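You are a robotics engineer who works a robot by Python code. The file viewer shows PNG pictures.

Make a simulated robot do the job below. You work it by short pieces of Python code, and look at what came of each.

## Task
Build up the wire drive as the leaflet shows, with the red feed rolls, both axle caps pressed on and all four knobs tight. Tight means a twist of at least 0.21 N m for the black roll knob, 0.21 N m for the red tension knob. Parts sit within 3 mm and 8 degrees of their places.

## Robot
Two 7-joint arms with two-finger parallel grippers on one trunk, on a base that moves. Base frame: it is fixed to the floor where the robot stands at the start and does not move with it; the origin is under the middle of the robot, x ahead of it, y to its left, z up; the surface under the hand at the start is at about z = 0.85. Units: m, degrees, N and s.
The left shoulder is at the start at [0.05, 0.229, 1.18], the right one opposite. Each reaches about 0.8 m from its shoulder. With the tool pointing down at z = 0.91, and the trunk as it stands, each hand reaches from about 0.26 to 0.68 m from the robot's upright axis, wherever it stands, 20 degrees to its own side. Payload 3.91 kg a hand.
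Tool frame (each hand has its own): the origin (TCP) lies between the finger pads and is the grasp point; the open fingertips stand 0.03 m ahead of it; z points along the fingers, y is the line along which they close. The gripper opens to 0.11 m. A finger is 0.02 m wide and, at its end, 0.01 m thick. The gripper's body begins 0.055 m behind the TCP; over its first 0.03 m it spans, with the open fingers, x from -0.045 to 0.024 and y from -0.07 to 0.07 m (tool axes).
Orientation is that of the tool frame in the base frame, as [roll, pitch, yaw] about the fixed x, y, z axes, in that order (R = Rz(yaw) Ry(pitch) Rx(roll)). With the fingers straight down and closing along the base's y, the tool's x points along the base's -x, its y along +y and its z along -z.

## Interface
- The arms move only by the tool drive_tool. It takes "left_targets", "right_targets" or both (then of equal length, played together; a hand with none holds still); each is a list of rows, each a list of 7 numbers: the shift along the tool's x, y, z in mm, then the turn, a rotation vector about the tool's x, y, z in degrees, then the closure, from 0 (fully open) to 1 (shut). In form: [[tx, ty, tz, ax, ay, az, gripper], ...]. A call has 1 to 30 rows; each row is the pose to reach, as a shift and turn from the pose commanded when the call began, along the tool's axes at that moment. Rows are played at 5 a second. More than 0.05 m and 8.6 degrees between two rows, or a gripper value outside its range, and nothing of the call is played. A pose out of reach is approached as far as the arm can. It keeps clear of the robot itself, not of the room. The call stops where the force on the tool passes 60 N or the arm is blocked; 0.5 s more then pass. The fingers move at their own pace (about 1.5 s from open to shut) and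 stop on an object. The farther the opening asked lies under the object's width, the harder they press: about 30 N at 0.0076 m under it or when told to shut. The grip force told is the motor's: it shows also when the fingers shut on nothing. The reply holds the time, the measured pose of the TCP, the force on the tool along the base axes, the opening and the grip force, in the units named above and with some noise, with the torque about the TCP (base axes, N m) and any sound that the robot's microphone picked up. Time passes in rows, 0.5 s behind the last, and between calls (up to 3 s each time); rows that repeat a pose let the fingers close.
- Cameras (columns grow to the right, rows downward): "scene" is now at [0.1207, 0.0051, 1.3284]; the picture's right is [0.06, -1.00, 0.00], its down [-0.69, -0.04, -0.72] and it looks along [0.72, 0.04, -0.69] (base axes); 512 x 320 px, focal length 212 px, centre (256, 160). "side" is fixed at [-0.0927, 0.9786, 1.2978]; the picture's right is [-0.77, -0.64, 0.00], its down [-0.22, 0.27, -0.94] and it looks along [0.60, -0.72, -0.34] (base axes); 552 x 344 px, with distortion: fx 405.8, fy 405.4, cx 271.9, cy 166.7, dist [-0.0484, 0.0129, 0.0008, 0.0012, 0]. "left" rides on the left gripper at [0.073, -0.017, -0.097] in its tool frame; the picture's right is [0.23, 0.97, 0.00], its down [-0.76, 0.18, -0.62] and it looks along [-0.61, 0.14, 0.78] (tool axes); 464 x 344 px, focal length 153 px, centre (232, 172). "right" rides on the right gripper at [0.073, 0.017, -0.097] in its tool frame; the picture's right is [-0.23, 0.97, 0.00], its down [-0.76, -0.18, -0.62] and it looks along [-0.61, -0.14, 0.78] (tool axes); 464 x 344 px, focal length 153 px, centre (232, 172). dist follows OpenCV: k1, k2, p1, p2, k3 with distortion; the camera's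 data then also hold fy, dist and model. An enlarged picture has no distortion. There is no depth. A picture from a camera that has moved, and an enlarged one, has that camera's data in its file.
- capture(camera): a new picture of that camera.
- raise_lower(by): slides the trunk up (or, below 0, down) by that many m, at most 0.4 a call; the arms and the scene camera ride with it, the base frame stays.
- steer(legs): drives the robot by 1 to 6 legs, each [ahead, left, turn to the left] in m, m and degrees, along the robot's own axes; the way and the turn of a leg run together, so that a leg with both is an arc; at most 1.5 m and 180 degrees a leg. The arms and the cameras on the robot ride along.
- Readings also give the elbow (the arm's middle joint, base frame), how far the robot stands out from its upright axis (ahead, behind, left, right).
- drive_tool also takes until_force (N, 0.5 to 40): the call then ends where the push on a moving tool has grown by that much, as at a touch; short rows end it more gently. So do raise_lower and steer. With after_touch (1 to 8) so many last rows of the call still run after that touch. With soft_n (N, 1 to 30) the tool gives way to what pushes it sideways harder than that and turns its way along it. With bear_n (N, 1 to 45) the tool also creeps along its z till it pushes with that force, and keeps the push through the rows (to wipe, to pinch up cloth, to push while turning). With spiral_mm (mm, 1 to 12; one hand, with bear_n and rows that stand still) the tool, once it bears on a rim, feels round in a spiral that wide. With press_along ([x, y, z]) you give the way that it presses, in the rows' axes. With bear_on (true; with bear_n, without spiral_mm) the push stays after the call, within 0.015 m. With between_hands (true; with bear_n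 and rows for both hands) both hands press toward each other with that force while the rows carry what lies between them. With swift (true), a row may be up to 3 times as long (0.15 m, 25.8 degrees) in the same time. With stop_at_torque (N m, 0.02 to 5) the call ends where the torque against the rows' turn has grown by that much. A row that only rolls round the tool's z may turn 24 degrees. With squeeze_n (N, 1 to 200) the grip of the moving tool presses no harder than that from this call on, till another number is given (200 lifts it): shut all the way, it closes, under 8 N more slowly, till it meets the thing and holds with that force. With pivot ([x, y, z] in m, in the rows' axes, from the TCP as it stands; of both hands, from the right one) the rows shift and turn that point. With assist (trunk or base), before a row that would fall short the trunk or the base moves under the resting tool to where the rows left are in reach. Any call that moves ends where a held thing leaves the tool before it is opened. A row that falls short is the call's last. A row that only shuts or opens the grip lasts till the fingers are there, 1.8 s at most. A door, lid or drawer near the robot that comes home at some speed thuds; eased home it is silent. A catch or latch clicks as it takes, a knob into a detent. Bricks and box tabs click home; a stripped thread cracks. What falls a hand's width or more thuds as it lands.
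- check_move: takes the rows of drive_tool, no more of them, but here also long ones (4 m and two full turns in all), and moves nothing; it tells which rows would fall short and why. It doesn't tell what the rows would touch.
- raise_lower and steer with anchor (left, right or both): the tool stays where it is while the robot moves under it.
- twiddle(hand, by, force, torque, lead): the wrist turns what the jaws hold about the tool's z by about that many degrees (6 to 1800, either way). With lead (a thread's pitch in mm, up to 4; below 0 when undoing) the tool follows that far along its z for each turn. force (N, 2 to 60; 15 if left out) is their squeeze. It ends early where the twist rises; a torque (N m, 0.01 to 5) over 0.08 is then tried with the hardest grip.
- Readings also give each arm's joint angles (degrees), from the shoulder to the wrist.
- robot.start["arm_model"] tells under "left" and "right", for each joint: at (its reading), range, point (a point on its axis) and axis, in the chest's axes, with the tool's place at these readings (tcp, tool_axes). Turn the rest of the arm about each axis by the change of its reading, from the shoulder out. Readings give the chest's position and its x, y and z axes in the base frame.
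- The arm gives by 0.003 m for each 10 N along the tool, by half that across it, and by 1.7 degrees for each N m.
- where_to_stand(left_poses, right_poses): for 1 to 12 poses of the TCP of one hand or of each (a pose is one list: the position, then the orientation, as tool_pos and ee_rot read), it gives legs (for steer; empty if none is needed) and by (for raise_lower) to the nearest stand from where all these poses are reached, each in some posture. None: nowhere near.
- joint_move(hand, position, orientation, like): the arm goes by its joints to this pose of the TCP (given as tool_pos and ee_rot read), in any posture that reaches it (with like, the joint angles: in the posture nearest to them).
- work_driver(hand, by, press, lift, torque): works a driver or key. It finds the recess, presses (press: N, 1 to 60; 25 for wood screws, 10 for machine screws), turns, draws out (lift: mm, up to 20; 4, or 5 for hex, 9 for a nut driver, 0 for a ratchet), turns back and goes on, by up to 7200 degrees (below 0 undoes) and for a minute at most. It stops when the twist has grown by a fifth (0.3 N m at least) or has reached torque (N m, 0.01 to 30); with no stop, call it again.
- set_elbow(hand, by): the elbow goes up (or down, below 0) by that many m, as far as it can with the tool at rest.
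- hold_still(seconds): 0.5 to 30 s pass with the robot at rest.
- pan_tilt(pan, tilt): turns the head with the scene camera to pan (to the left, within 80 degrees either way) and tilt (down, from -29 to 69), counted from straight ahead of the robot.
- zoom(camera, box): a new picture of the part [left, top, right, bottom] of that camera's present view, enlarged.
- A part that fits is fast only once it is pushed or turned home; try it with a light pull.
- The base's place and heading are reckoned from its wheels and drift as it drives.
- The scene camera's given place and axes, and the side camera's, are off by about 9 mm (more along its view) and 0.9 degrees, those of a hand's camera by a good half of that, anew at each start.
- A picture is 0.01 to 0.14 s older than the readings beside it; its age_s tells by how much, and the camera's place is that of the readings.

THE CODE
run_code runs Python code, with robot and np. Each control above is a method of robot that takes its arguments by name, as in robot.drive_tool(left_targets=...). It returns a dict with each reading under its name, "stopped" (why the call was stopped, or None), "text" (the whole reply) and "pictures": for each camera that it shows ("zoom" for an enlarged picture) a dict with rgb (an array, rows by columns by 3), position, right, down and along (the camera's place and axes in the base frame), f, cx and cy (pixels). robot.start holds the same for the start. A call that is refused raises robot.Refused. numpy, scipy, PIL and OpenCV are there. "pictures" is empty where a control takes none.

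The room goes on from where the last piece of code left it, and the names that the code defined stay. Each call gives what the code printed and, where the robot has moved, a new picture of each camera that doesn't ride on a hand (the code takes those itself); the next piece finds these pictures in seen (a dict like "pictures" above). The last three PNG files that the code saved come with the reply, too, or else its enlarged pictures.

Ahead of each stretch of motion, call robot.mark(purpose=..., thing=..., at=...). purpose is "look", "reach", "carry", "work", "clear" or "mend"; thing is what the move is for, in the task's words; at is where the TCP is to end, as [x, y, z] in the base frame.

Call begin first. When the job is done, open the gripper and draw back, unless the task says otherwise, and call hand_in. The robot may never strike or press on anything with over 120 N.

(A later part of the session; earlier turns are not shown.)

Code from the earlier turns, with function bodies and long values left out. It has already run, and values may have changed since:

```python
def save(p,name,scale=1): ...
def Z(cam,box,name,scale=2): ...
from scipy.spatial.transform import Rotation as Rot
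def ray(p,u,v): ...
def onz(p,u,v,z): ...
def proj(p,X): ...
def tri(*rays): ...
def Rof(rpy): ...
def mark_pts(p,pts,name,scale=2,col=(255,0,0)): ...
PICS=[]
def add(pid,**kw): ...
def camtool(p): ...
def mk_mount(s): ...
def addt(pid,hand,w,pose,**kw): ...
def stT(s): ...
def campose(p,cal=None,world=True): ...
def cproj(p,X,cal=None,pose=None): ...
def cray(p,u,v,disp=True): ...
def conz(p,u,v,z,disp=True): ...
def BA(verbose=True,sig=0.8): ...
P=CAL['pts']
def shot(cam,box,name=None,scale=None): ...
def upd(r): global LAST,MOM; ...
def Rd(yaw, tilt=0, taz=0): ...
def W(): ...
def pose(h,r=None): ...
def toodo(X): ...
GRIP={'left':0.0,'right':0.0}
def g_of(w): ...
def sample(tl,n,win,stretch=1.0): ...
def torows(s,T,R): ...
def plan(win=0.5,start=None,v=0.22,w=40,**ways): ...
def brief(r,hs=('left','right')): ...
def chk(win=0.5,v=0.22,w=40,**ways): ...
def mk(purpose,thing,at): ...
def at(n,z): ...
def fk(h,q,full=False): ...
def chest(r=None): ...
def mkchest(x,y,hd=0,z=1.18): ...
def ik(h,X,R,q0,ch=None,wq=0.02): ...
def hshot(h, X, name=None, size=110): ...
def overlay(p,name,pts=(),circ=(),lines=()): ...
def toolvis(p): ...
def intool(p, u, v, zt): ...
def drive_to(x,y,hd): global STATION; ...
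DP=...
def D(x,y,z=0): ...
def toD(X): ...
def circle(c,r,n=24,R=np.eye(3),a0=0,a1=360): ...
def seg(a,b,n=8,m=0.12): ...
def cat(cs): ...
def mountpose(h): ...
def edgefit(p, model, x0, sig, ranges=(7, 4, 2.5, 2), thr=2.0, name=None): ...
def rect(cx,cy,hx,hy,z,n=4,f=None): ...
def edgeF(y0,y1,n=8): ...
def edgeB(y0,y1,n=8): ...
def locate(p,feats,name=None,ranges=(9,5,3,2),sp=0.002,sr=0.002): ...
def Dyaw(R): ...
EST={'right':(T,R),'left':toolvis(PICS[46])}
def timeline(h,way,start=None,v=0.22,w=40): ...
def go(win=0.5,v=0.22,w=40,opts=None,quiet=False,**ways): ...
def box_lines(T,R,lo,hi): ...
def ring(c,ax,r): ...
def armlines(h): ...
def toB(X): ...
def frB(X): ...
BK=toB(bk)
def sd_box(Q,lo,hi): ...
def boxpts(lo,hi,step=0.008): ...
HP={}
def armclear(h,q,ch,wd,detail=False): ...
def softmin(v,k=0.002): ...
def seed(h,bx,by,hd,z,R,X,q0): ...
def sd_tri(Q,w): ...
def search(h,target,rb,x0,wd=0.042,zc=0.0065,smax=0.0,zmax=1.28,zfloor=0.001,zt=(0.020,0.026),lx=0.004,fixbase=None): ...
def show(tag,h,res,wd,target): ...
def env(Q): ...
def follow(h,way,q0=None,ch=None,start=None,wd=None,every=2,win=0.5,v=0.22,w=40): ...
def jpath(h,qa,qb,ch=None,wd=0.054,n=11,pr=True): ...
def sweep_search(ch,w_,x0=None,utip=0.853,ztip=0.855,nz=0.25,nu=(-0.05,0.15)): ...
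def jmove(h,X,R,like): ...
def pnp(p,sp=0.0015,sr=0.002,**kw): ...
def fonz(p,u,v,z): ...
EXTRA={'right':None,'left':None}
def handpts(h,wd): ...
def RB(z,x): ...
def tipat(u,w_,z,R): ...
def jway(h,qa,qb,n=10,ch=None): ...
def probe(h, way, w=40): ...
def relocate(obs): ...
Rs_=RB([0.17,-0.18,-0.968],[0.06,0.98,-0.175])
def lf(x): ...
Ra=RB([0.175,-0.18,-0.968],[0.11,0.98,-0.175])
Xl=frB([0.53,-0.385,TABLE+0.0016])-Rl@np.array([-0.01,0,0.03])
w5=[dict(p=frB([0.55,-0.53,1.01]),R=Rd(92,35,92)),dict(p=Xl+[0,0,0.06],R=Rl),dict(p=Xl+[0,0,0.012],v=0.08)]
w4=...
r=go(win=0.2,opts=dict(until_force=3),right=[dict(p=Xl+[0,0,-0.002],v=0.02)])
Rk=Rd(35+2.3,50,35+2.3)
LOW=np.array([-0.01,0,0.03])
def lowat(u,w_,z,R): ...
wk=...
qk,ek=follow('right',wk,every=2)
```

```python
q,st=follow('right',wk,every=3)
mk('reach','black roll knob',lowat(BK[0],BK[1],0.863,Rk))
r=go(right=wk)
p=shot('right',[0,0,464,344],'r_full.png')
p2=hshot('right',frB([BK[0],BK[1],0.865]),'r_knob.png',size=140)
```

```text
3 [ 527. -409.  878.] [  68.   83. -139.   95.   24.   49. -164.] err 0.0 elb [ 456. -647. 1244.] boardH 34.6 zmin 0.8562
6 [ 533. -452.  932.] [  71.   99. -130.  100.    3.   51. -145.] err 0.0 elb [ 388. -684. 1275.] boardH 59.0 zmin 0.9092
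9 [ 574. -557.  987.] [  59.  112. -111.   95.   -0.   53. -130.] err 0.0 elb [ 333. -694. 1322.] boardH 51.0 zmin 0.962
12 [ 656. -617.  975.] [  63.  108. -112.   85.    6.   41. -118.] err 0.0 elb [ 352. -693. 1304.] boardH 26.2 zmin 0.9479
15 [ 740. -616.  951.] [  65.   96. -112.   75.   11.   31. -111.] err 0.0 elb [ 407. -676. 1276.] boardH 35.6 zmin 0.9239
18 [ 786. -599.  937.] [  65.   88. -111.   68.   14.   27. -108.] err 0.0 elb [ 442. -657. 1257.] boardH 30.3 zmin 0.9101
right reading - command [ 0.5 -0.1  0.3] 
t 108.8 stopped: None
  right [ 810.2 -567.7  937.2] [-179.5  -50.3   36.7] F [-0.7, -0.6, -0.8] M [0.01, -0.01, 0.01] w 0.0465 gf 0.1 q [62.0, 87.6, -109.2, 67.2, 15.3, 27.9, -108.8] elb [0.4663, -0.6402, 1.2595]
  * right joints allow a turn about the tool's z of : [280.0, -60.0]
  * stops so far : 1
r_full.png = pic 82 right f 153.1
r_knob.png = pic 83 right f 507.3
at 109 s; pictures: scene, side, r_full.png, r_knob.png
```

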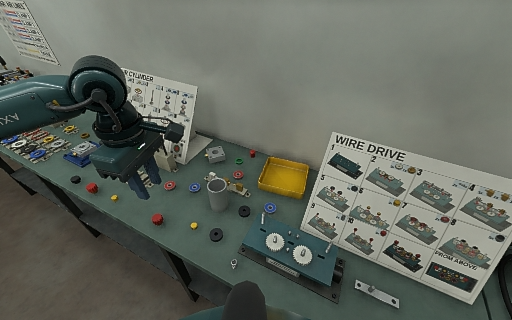

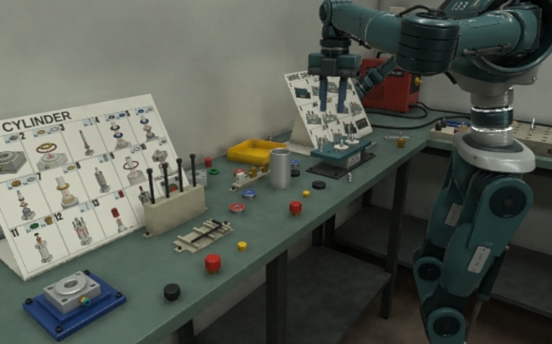

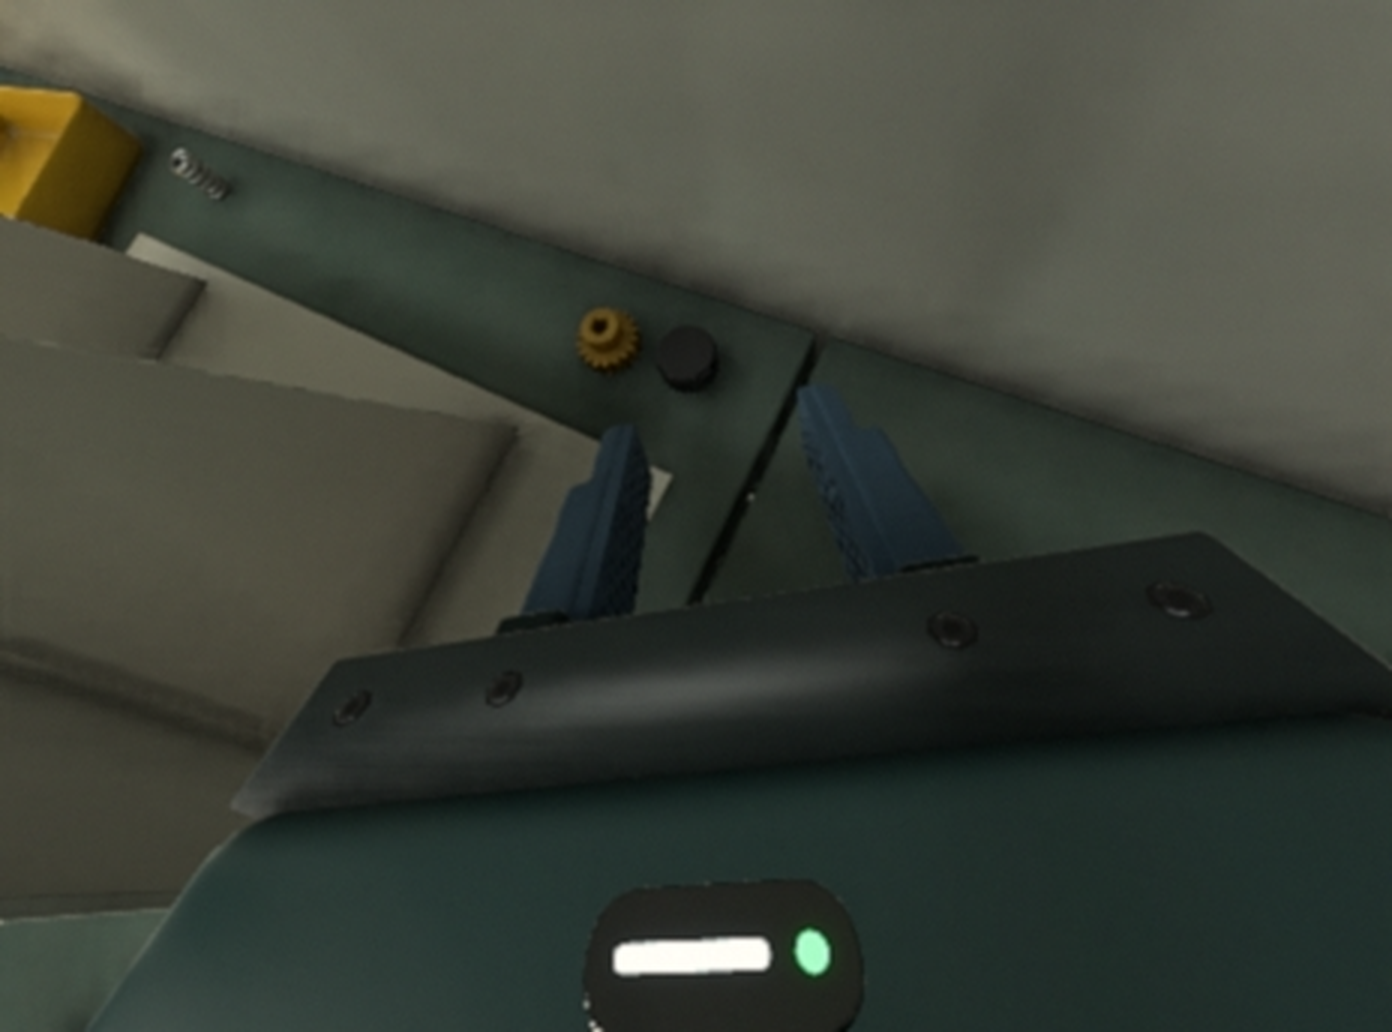

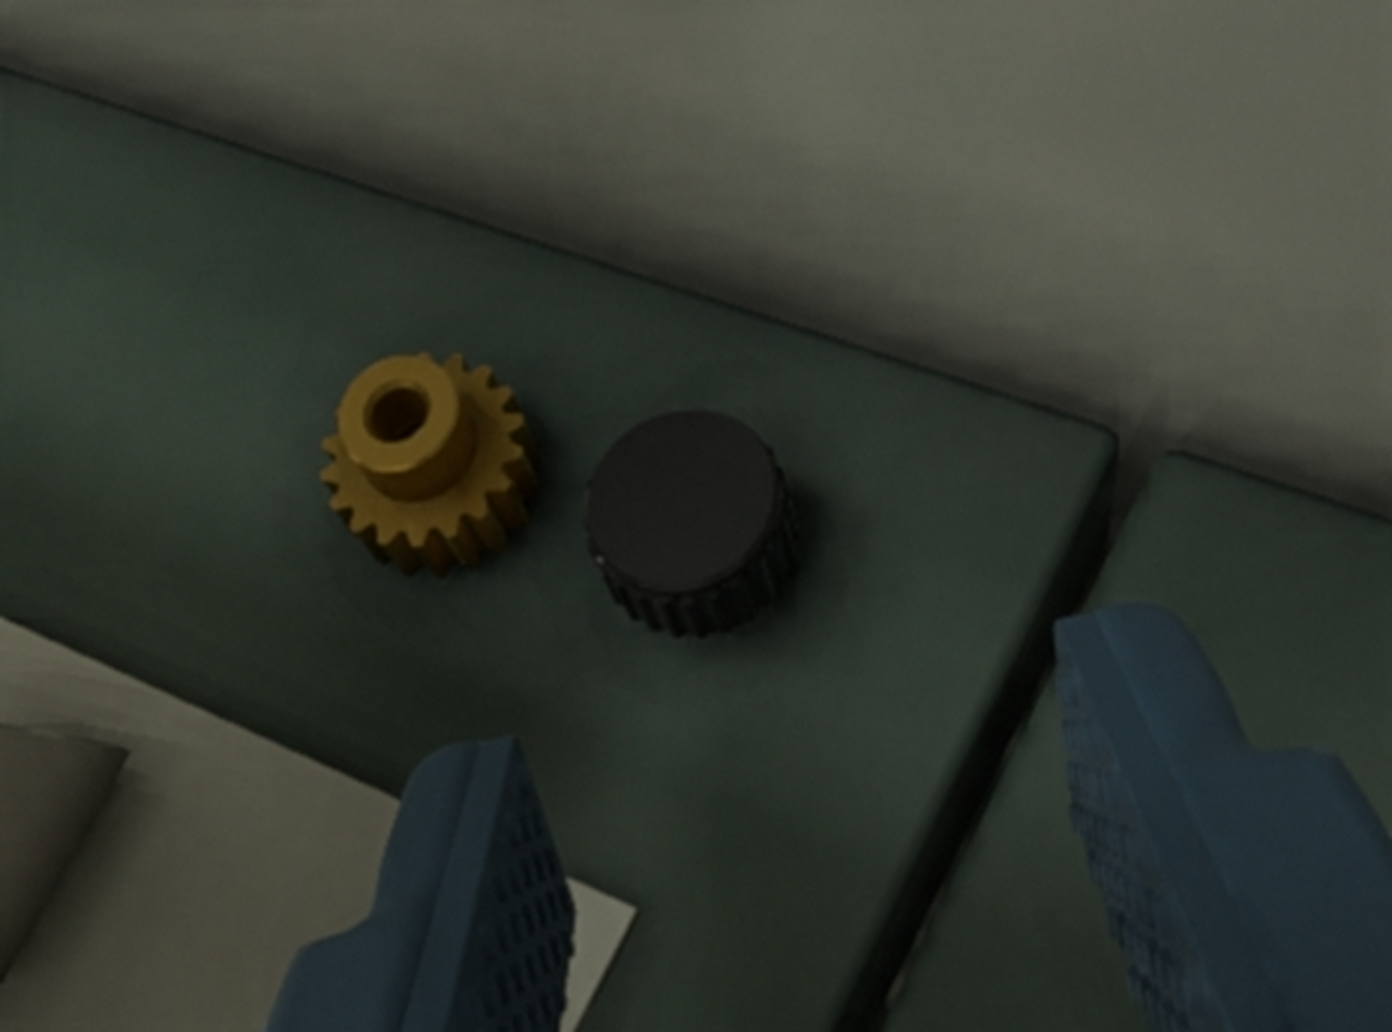

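```python
p=PICS[83]
print(LOW)
for z in (0.869,0.871,0.873):
    a=[toB(conz(p,u,v,z)) for u,v in [(690,411),(686,593),(588,515),(781,490)]]
    print(z,np.round(np.array(a)*1000,1).tolist(),np.linalg.norm(a[0]-a[1]),np.linalg.norm(a[2]-a[3]))
print('pinion hub',toB(conz(p,398,412,0.869)))
print('wall',toB(conz(p,100,96,0.851)),toB(conz(p,700,294,0.851)),toB(conz(p,1100,424,0.851)))
```

```text
[-0.01  0.    0.03]
0.869 [[860.2, -536.3, 869.0], [836.4, -547.7, 869.0], [841.6, -530.0, 869.0], [854.0, -553.1, 869.0]] 0.02641309828424076 0.02614448383789157
0.871 [[859.2, -537.3, 871.0], [835.6, -548.6, 871.0], [840.8, -531.1, 871.0], [853.1, -553.8, 871.0]] 0.026119666011927646 0.025854035696653024
0.873 [[858.1, -538.3, 873.0], [834.8, -549.5, 873.0], [840.0, -532.2, 873.0], [852.1, -554.6, 873.0]] 0.02582623373961434 0.02556358755541454
pinion hub [ 0.8459 -0.4968  0.869 ]
wall [ 0.8878 -0.4042  0.851 ] [ 0.8874 -0.5201  0.851 ] [ 0.8875 -0.5838  0.851 ]
at 109 s; pictures: none, as the robot has not moved
```

```python
p=PICS[83]
R,t=campose(p); print('cam',toB(t))
for z in (0.863,0.865,0.867,0.869):
    c0=conz(p,685,502,z)
    x,inf=edgefit(p,lambda x:(*circle([x[0],x[1],z],x[2],40),campose(p)),[c0[0],c0[1],0.0133],[.002,.002,.002],ranges=(4,3,2))
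    print(z,toB([x[0],x[1],z]),x[2],inf)
    if z==0.867: xx=x
overlay(p,'ov.png',circ=[([xx[0],xx[1],0.867],xx[2]),([xx[0],xx[1],0.851],0.0145),([xx[0],xx[1],0.851],0.0133)])
```

```text
cam [ 0.7672 -0.6248  1.049 ]
0.863 [ 0.8509 -0.5382  0.863 ] 0.013489289739998874 (39, 40, 0.41)
0.865 [ 0.85   -0.5391  0.865 ] 0.013342100327861841 (39, 40, 0.42)
0.867 [ 0.8491 -0.5401  0.867 ] 0.013200352767323724 (39, 40, 0.4)
0.869 [ 0.8482 -0.541   0.869 ] 0.013056090002474027 (39, 40, 0.4)
ov.png = pic 83 right
at 109 s; pictures: ov.png
```

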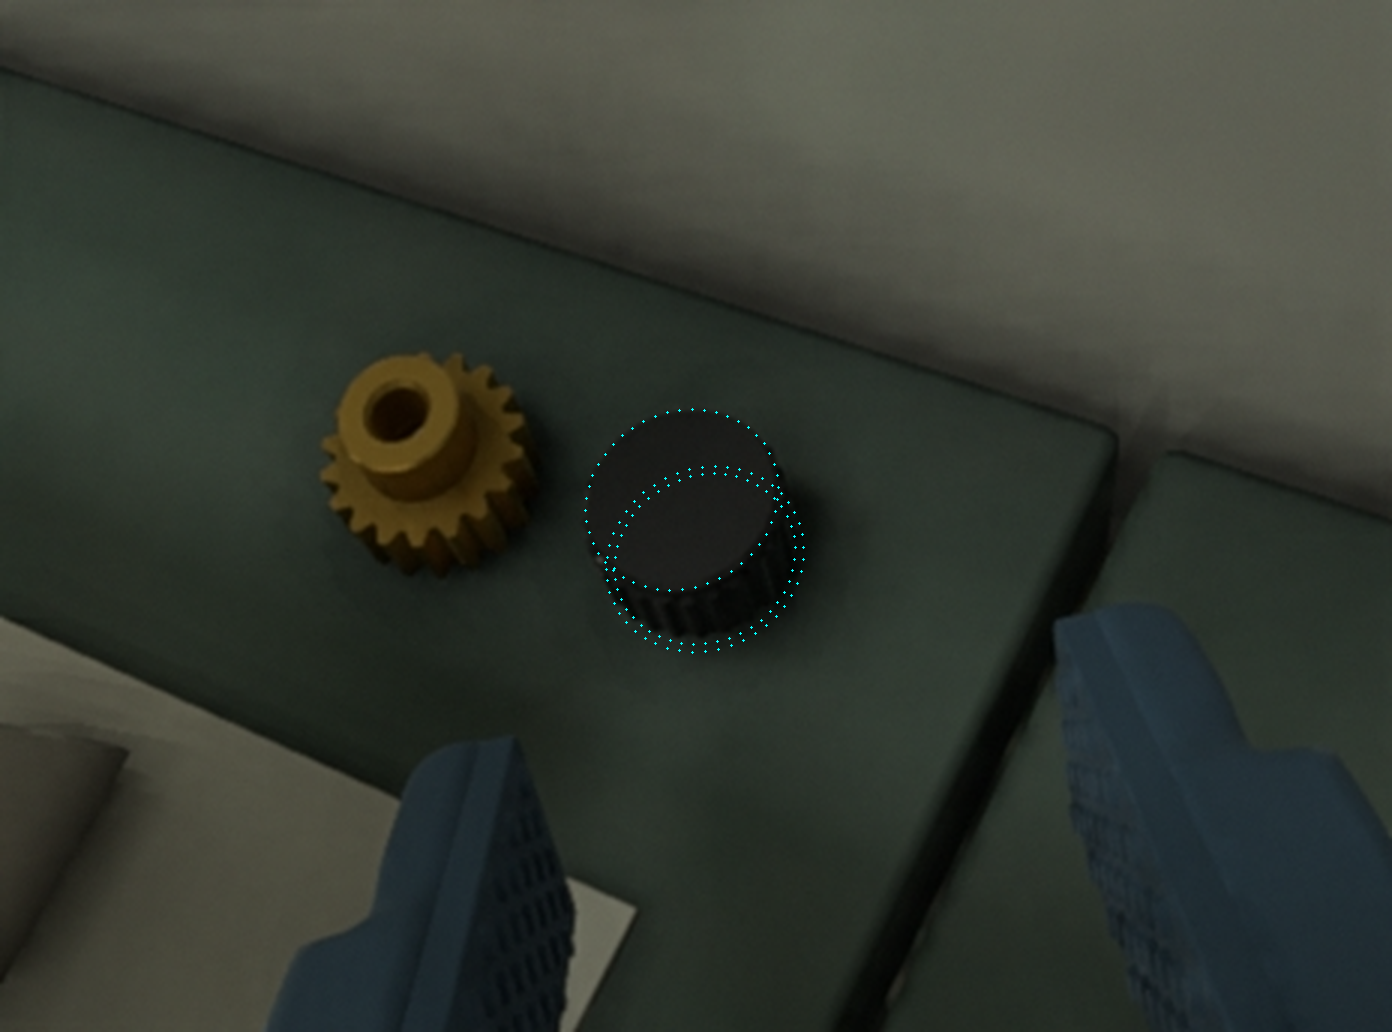

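```python
p=shot('side',[140,250,260,325],'side_k.png')
b=P['bk1'];print(b,P['rk1'],P['cap1'])
overlay(p,'ov.png',circ=[([b[0],b[1],b[2]],0.013),([b[0],b[1],0.851],0.014)])
```

```text
side_k.png = pic 84 side f 1832.0
[0.4035 0.6541 0.8711] [0.4063 0.5579 0.8814] [0.4192 0.4663 0.8633]
ov.png = pic 84 side
at 109 s; pictures: side_k.png, ov.png
```

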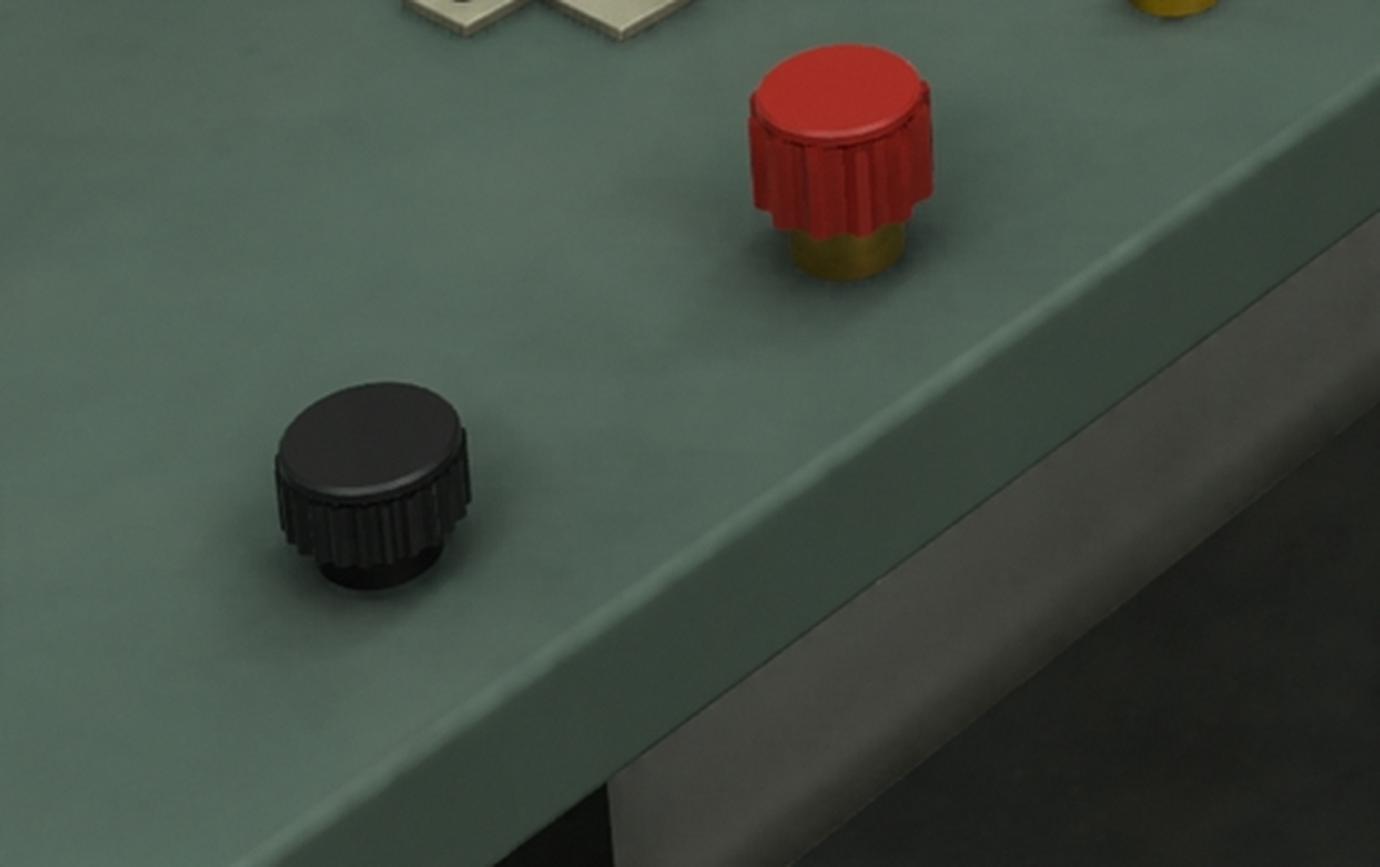

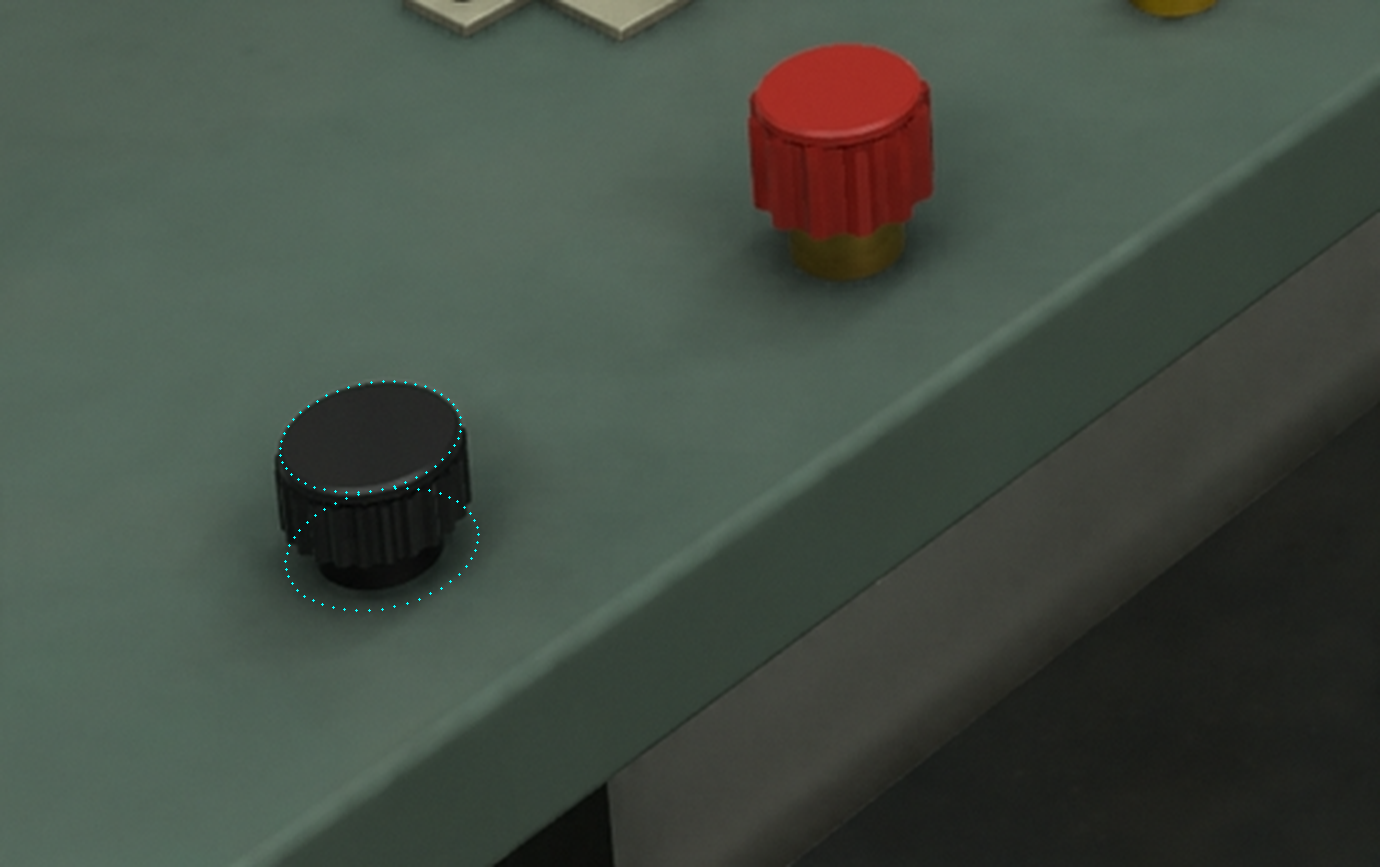

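```python
Tv,Rv=toolvis(PICS[83]); print('vis-est',(Tv-EST['right'][0])*1000,np.degrees(Rot.from_matrix(Rv@EST['right'][1].T).as_rotvec()))
EST['right']=(Tv,Rv)
KC=np.array([0.8473,-0.542])
w1=[dict(p=lowat(KC[0]-0.004,KC[1]-0.003,0.884,Rk),R=Rk,w=0.043,v=0.12),dict(p=lowat(KC[0],KC[1],0.8605,Rk),v=0.06)]
q,st=follow('right',w1,every=2)
```

```text
vis-est [-0.1052 -0.7739  0.5756] [ 0.4062  0.126  -0.1661]
2 [ 798. -588.  930.] [  62.   85. -109.   65.   15.   27. -108.] err 0.0 elb [ 454. -650. 1251.] boardH 27.8 zmin 0.9033
4 [ 826. -559.  911.] [  61.   77. -108.   60.   17.   26. -107.] err 0.0 elb [ 481. -627. 1232.] wallH 21.1 zmin 0.8845
6 [ 833. -552.  891.] [  57.   73. -107.   54.   20.   27. -110.] err 0.0 elb [ 492. -613. 1215.] wallH 13.6 zmin 0.864
8 [ 834. -551.  887.] [  56.   72. -106.   53.   21.   27. -111.] err 0.0 elb [ 493. -611. 1212.] wallH 13.1 zmin 0.8605
at 109 s; pictures: none, as the robot has not moved
```

```python
r=go(right=w1+[dict(t=0.3)])
p=hshot('right',frB([KC[0],KC[1],0.865]),'r_knob.png',size=140)
```

```text
right reading - command [-1.4 -0.8 -1.7] 
t 110.6 stopped: None
  right [ 853.7 -518.6  885.7] [179.7 -50.3  37.4] F [-0.4, -0.3, 0.2] M [0.01, 0.01, 0.01] w 0.0437 gf 0.1 q [55.2, 72.4, -105.3, 53.2, 21.7, 27.2, -111.5] elb [0.5154, -0.5969, 1.2104]
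  * right joints allow a turn about the tool's z of : [300.0, -100.0]
  * stops so far : 1
r_knob.png = pic 85 right f 507.3
at 111 s; pictures: scene, side, r_knob.png
```

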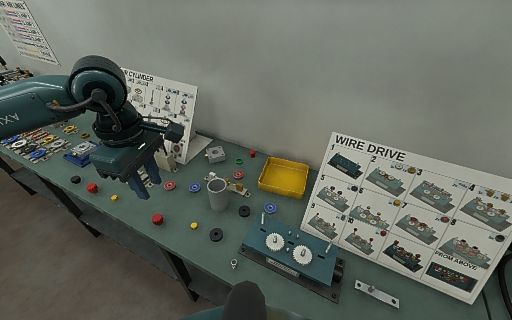

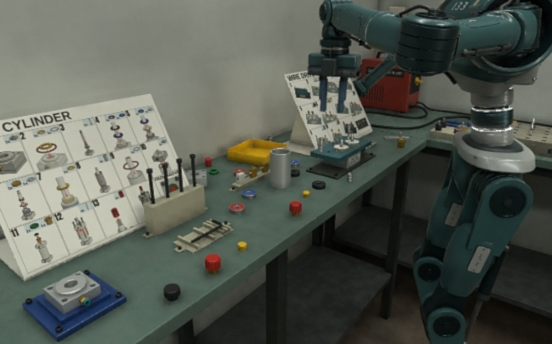

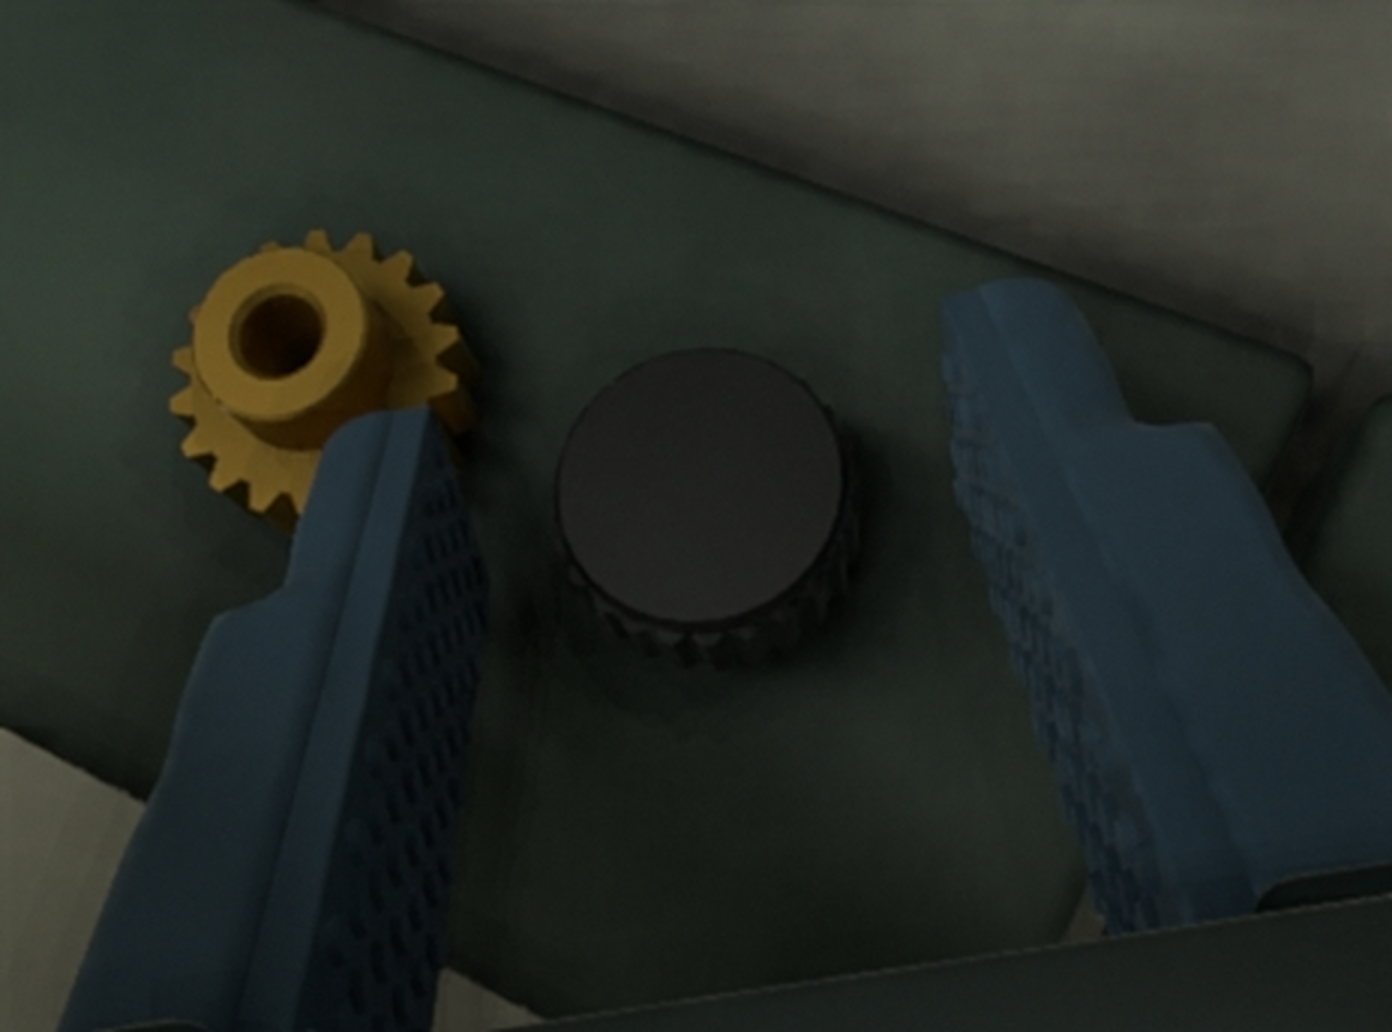

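```python
p=PICS[85]
print('knob top',toB(conz(p,701,486,0.871)),'pinion',toB(conz(p,280,335,0.869)))
r=go(right=[dict(g=1,t=0.1)],win=0.1)
Rs=Rd(65,50,65)
KS=np.array([0.562,-0.528])
w2=[dict(p=lowat(KC[0]-0.006,KC[1]-0.004,0.885,Rk),v=0.1),dict(p=lowat(0.80,-0.59,0.91,Rk),v=0.18),dict(p=wk[3]['p']+[0,0,-0.015],R=wk[3]['R']),dict(p=lowat(0.59,-0.575,0.905,Rs),R=Rs),dict(p=lowat(KS[0],KS[1],0.878,Rs),v=0.15),dict(p=lowat(KS[0],KS[1],0.866,Rs),v=0.06)]
q,st=follow('right',w2,every=2,wd=0.027)
chk(right=w2)
p=hshot('right',frB([KC[0],KC[1],0.865]),'r_knob.png',size=140)
```

```text
knob top [ 0.8485 -0.5427  0.871 ] pinion [ 0.8466 -0.4972  0.869 ]
right reading - command [ 0.2 -1.9 -1.3] 
t 111.4 stopped: None
  right [ 855.3 -519.7  886.1] [179.6 -50.3  37.4] F [1.3, -0.5, 2.3] M [-0.02, -0.04, -0.01] w 0.0263 gf 29.9 q [55.0, 72.2, -105.1, 52.8, 21.9, 27.3, -111.7] elb [0.5135, -0.5937, 1.2102]
  * left_mean force : [-0.26, 0.0, -0.03]
  * right_mean force : [-0.17, 0.25, 0.38]
  * right joints allow a turn about the tool's z of : [300.0, -100.0]
  * stops so far : 1
2 [ 829. -555.  902.] [  57.   76. -105.   57.   17.   26. -108.] err 0.0 elb [ 485. -621. 1223.] wallH 22.3 zmin 0.875
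4 [ 792. -590.  931.] [  59.   86. -106.   67.   14.   27. -108.] err 0.0 elb [ 450. -653. 1253.] boardH 27.5 zmin 0.9046
6 [ 718. -623.  947.] [  58.   97. -109.   76.   18.   33. -118.] err 0.0 elb [ 402. -679. 1285.] boardH 50.9 zmin 0.92
8 [ 638. -613.  943.] [  58.  104. -115.   84.   17.   41. -130.] err 0.0 elb [ 370. -689. 1304.] boardH 24.9 zmin 0.9156
10 [ 575. -575.  924.] [  58.  106. -121.   93.   16.   42. -142.] err 0.0 elb [ 360. -691. 1307.] boardH 27.6 zmin 0.8967
12 [ 555. -544.  899.] [  62.  104. -129.   97.   23.   36. -151.] err 0.0 elb [ 366. -691. 1296.] boardH 29.5 zmin 0.8721
14 [ 554. -543.  893.] [  63.  103. -131.   97.   25.   36. -153.] err 0.0 elb [ 371. -689. 1292.] boardH 27.1 zmin 0.866
14 rows: every row is in reach
r_knob.png = pic 86 right f 507.3
at 111 s; pictures: scene, side, r_knob.png
```

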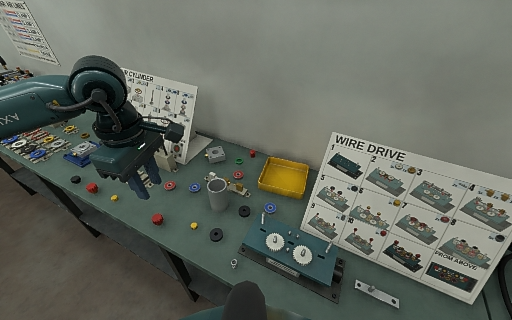

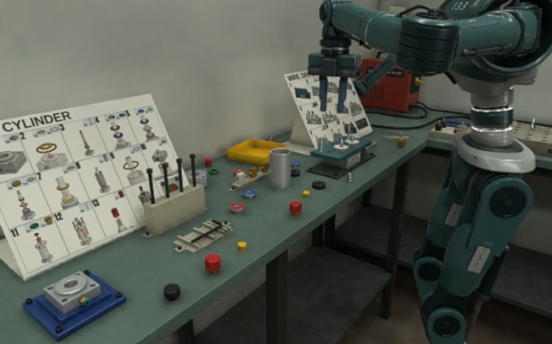

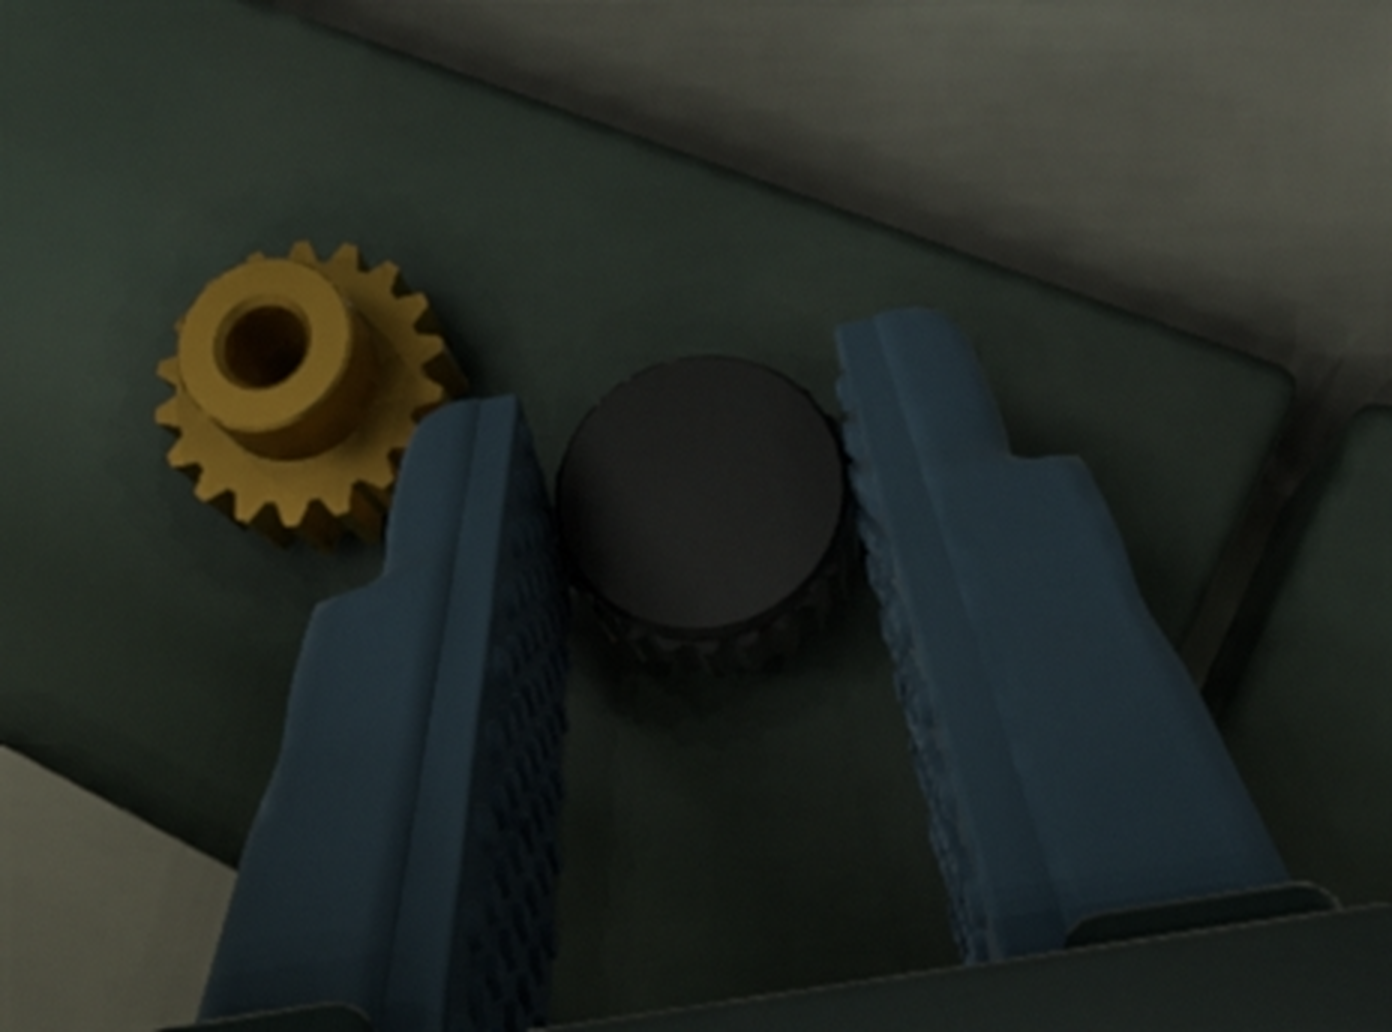

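```python
mk('carry','black roll knob',lowat(KS[0],KS[1],0.8605,Rs))
r=go(right=w2)
r=go(right=[dict(p=lowat(KS[0],KS[1],0.8592,Rs),v=0.025)],win=0.2,opts=dict(until_force=3))
p=hshot('right',frB([KS[0],KS[1],0.865]),'r_knob.png',size=200)
```

```text
right reading - command [ 0.2  0.5 -1.1] 
t 114.4 stopped: None
  right [ 575.9 -519.6  891.8] [179.9 -50.1  64.8] F [0.4, -0.8, -0.1] M [-0.02, -0.01, 0.01] w 0.0263 gf 29.8 q [61.8, 104.1, -128.8, 97.7, 23.6, 36.2, -151.9] elb [0.3892, -0.6803, 1.289]
  * right joints allow a turn about the tool's z of : [340.0, -80.0]
  * stops so far : 1
right reading - command [-0.8  0.6 -0.3] (took the reading)
t 115.6 stopped: stopped in row 3 (right hand): the force on the tool changed by as much as was asked; the commanded pose now lies on the row's line, as far along as the tool got
  right [ 574.9 -519.5  885.8] [179.9 -50.1  64.8] F [0.2, -0.4, -0.7] M [-0.02, -0.03, -0.02] w 0.0263 gf 29.3 q [62.5, 103.1, -130.3, 97.0, 25.1, 36.5, -153.3] elb [0.396, -0.6775, 1.2866]
  * right joints allow a turn about the tool's z of : [340.0, -80.0]
  * stops so far : 1
  * stopped in row 3 (right hand) : the force on the tool changed by as much as was asked; the commanded pose now lies on the row's line, as far along as the tool got
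r_knob.png = pic 87 right f 355.0
at 116 s; pictures: scene, side, r_knob.png
```

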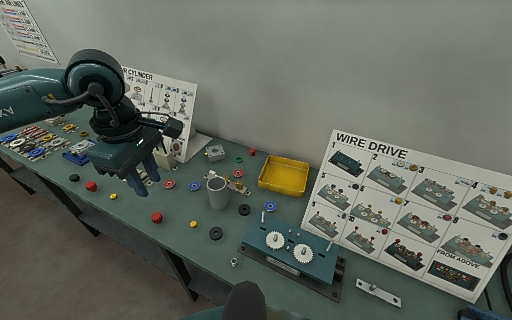

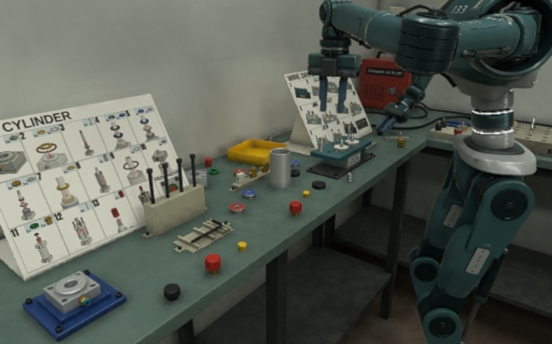

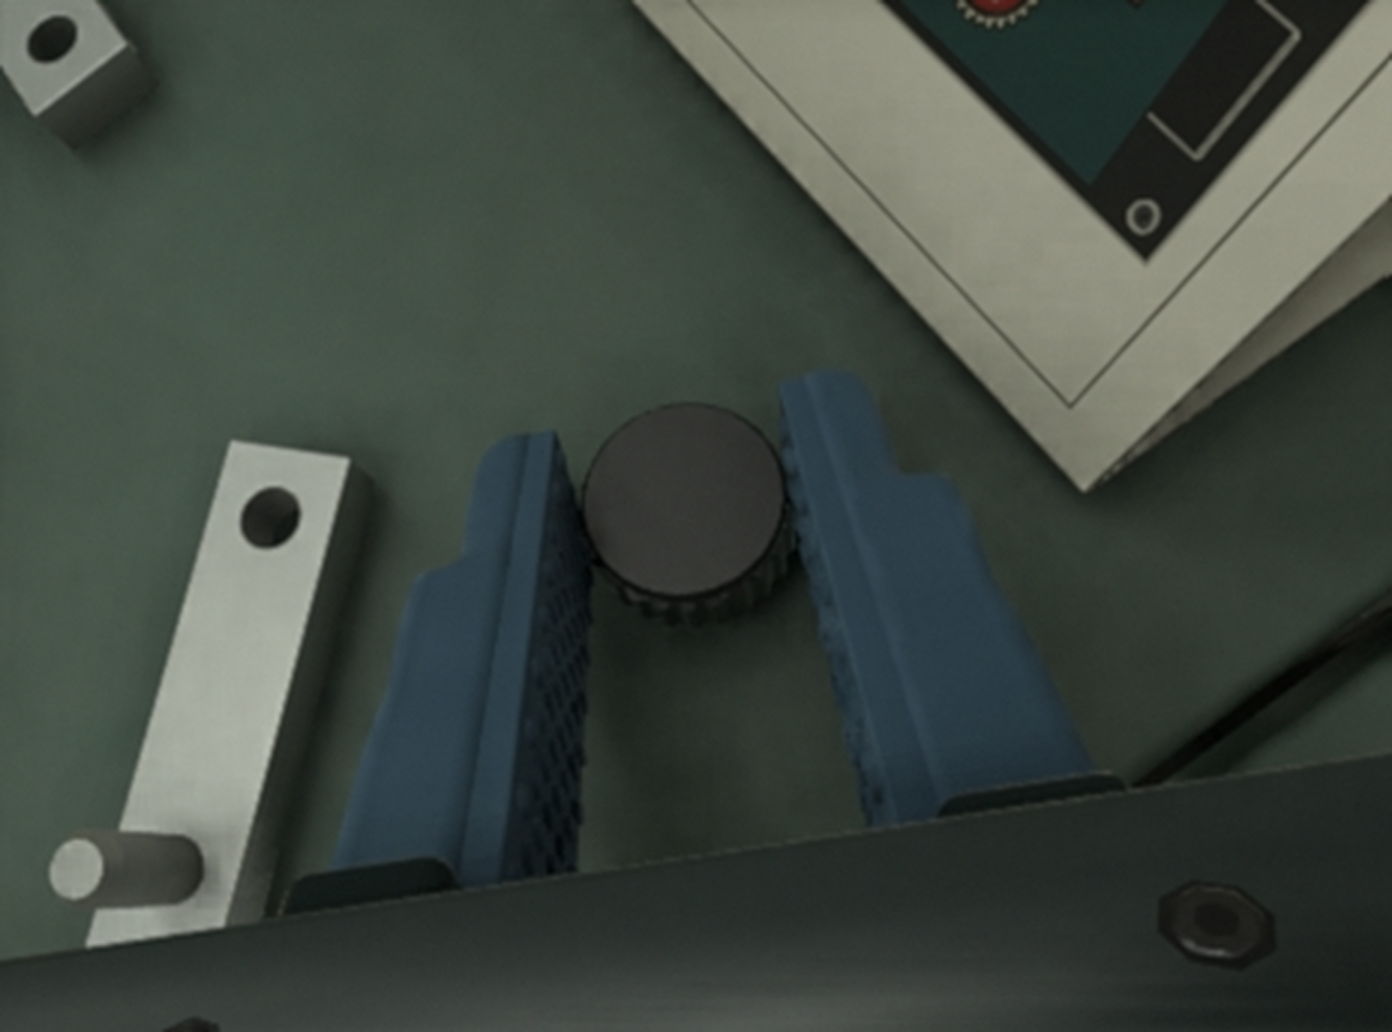

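```python
P['bk2']=conz(PICS[87],684,500,0.871);print(P['bk2'],toB(P['bk2']))
print('l2s',conz(PICS[87],270,517,0.861),P['l2s'],'l1s',conz(PICS[87],52,38,0.861))
PK=np.array([0.8466,-0.4972]); q0=[55.0, 72.2, -105.1, 52.8, 21.9, 27.3, -111.7]
for az in (42,46,50,54):
    for tl in (46,50,54):
        R=Rd(az,tl,az);X=lowat(PK[0],PK[1],0.8625,R);q,e=ik('right',X,R,np.array(q0),chest())
        d,zm=armclear('right',q,chest(),0.034,True);print(az,tl,q.round(0),round(e,1),{k:v for k,v in d.items() if v<30})
```

```text
[ 0.582  -0.5045  0.871 ] [ 0.5614 -0.5274  0.871 ]
l2s [ 0.5329 -0.4664  0.861 ] [ 0.5333 -0.4655  0.8611] l1s [ 0.5428 -0.3679  0.861 ]
42 46 [  69.   72. -117.   59.    8.   23.  -99.] 0.0 {'wallH': 14.3, 'boardA': 7.5, 'strutH': 12.4}
42 50 [  61.   72. -108.   59.   15.   25. -108.] 0.0 {'wallH': 15.1, 'boardA': 15.0, 'strutH': 12.4}
42 54 [  55.   73. -102.   58.   23.   27. -117.] 0.0 {'wallH': 16.0, 'boardA': 20.6, 'strutH': 12.7}
46 46 [  68.   71. -116.   56.    7.   29. -100.] 0.0 {'wallH': 13.5, 'boardA': 15.8, 'strutH': 16.0}
46 50 [  61.   71. -109.   55.   13.   30. -108.] 0.0 {'wallH': 14.3, 'boardA': 23.0, 'strutH': 16.4}
46 54 [  56.   71. -104.   54.   20.   33. -116.] 0.0 {'wallH': 15.1, 'boardA': 29.4, 'strutH': 17.0}
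50 46 [  66.   69. -115.   51.    6.   34. -102.] 0.0 {'wallH': 12.8, 'boardA': 21.6, 'strutH': 20.0}
50 50 [  59.   69. -106.   50.    9.   36. -107.] 0.0 {'wallH': 13.5, 'boardA': 29.1, 'strutH': 20.6}
50 54 [  55.   69. -103.   49.   17.   39. -114.] 0.0 {'wallH': 14.3, 'strutH': 21.2}
54 46 [  66.   67. -115.   46.    5.   40. -104.] 0.0 {'wallH': 12.3, 'boardA': 25.8, 'strutH': 23.6}
54 50 [  61.   67. -110.   45.   11.   42. -109.] 0.0 {'wallH': 13.0, 'strutH': 24.2}
54 54 [  56.   66. -106.   43.   16.   45. -115.] 0.0 {'wallH': 13.7, 'strutH': 25.9}
at 116 s; pictures: none, as the robot has not moved
```

```python
Rp=Rd(49,50,49)
w3=[dict(w=0.038,t=0.35),dict(d=[-0.004,-0.008,0.025],v=0.1),dict(p=lowat(0.61,-0.585,0.915,Rs),w=0.034),dict(p=lowat(0.725,-0.61,0.925,Rp),R=Rp),dict(p=lowat(0.81,-0.565,0.905,Rp)),dict(p=lowat(PK[0]-0.006,PK[1]-0.007,0.882,Rp),v=0.13)]
q,st=follow('right',w3,every=1)
c=chk(right=w3)
```

```text
1 [ 554. -542.  886.] [  63.  103. -130.   97.   25.   36. -153.] err 0.0 elb [ 371. -689. 1285.] boardH 35.1 zmin 0.8589
2 [ 554. -542.  886.] [  63.  103. -130.   97.   25.   36. -153.] err 0.0 elb [ 371. -689. 1285.] boardH 29.3 zmin 0.8589
3 [ 553. -544.  890.] [  61.  104. -129.   97.   24.   37. -153.] err 0.0 elb [ 368. -689. 1289.] boardH 25.0 zmin 0.8633
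4 [ 554. -550.  905.] [  59.  106. -125.   98.   21.   37. -149.] err 0.0 elb [ 359. -691. 1298.] boardH 28.9 zmin 0.8776
5 [ 570. -569.  922.] [  56.  108. -119.   95.   16.   41. -142.] err 0.0 elb [ 356. -691. 1307.] boardH 26.8 zmin 0.8954
6 [ 601. -593.  937.] [  54.  107. -114.   89.   12.   45. -135.] err 0.0 elb [ 363. -689. 1306.] boardH 26.3 zmin 0.9104
7 [ 640. -607.  945.] [  54.  104. -110.   83.   12.   45. -128.] err 0.0 elb [ 375. -686. 1299.] boardH 21.2 zmin 0.9183
8 [ 683. -615.  949.] [  55.  101. -107.   78.   12.   42. -121.] err 0.0 elb [ 390. -682. 1289.] boardH 25.8 zmin 0.9219
9 [ 724. -613.  948.] [  55.   96. -105.   73.   10.   40. -115.] err 0.0 elb [ 410. -675. 1275.] boardH 42.9 zmin 0.9209
10 [ 762. -596.  940.] [  57.   90. -103.   66.    7.   39. -110.] err 0.0 elb [ 436. -661. 1256.] boardH 25.0 zmin 0.9135
11 [ 793. -575.  932.] [  57.   84. -101.   60.    4.   39. -106.] err 0.0 elb [ 459. -645. 1238.] boardH 27.6 zmin 0.9047
12 [ 810. -554.  923.] [  58.   80. -101.   58.    3.   37. -104.] err 0.0 elb [ 473. -633. 1228.] boardH 24.9 zmin 0.8962
13 [ 821. -532.  915.] [  58.   77. -101.   57.    3.   35. -103.] err 0.0 elb [ 483. -624. 1220.] wallH 27.9 zmin 0.8881
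14 [ 828. -519.  910.] [  58.   75. -101.   57.    2.   34. -103.] err 0.0 elb [ 490. -617. 1215.] wallH 21.0 zmin 0.883
15 [ 829. -516.  909.] [  58.   74. -101.   56.    2.   34. -102.] err 0.0 elb [ 491. -615. 1214.] wallH 19.7 zmin 0.882
15 rows: every row is in reach
at 116 s; pictures: scene, side
```

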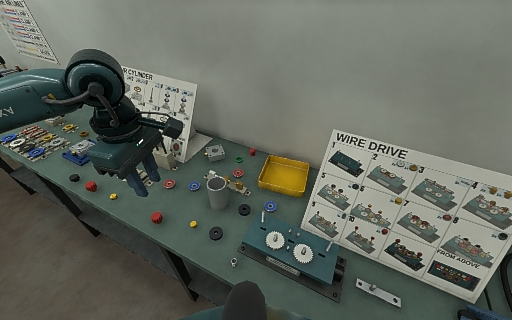

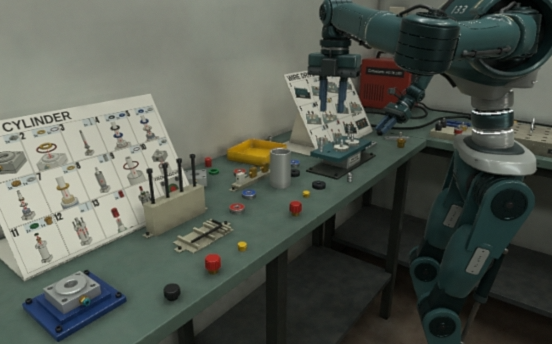

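```python
def grip(h,w=None,g=None,**o):
    g=g_of(w) if g is None else g
    r=upd(robot.drive_tool(**{h+'_targets':[[0,0,0,0,0,0,float(g)]]},**o)); GRIP[h]=g
    print(h,'width',r[h+'_grip_width'],'force',r[h+'_finger_force'],'F',r[h+'_wrist_force'],'t',r['clock'],r['stopped']); return r
mk('clear','black roll knob',EST['right'][0]+[-0.004,-0.008,0.025])
grip('right',0.038)
mk('reach','pinion',lowat(PK[0],PK[1],0.8625,Rp))
r=go(right=w3[1:])
p=hshot('right',frB([PK[0],PK[1],0.865]),'r_pin.png',size=110)
```

```text
right width 0.0375 force 0.1 F [-0.4, 0.8, 0.2] t 116.2 None
right reading - command [ 0.3 -1.3  0.2] 
t 119.3 stopped: None
  right [ 849.5 -484.   909.1] [180.  -50.1  48.9] F [-0.5, -0.6, 0.4] M [0.0, -0.01, -0.01] w 0.0343 gf 0.0 q [55.8, 74.4, -97.0, 56.3, -0.3, 33.5, -101.1] elb [0.5134, -0.6026, 1.2084]
  * right joints allow a turn about the tool's z of : [290.0, -80.0]
  * stops so far : 1
r_pin.png = pic 88 right f 645.6
at 119 s; pictures: scene, side, r_pin.png
```

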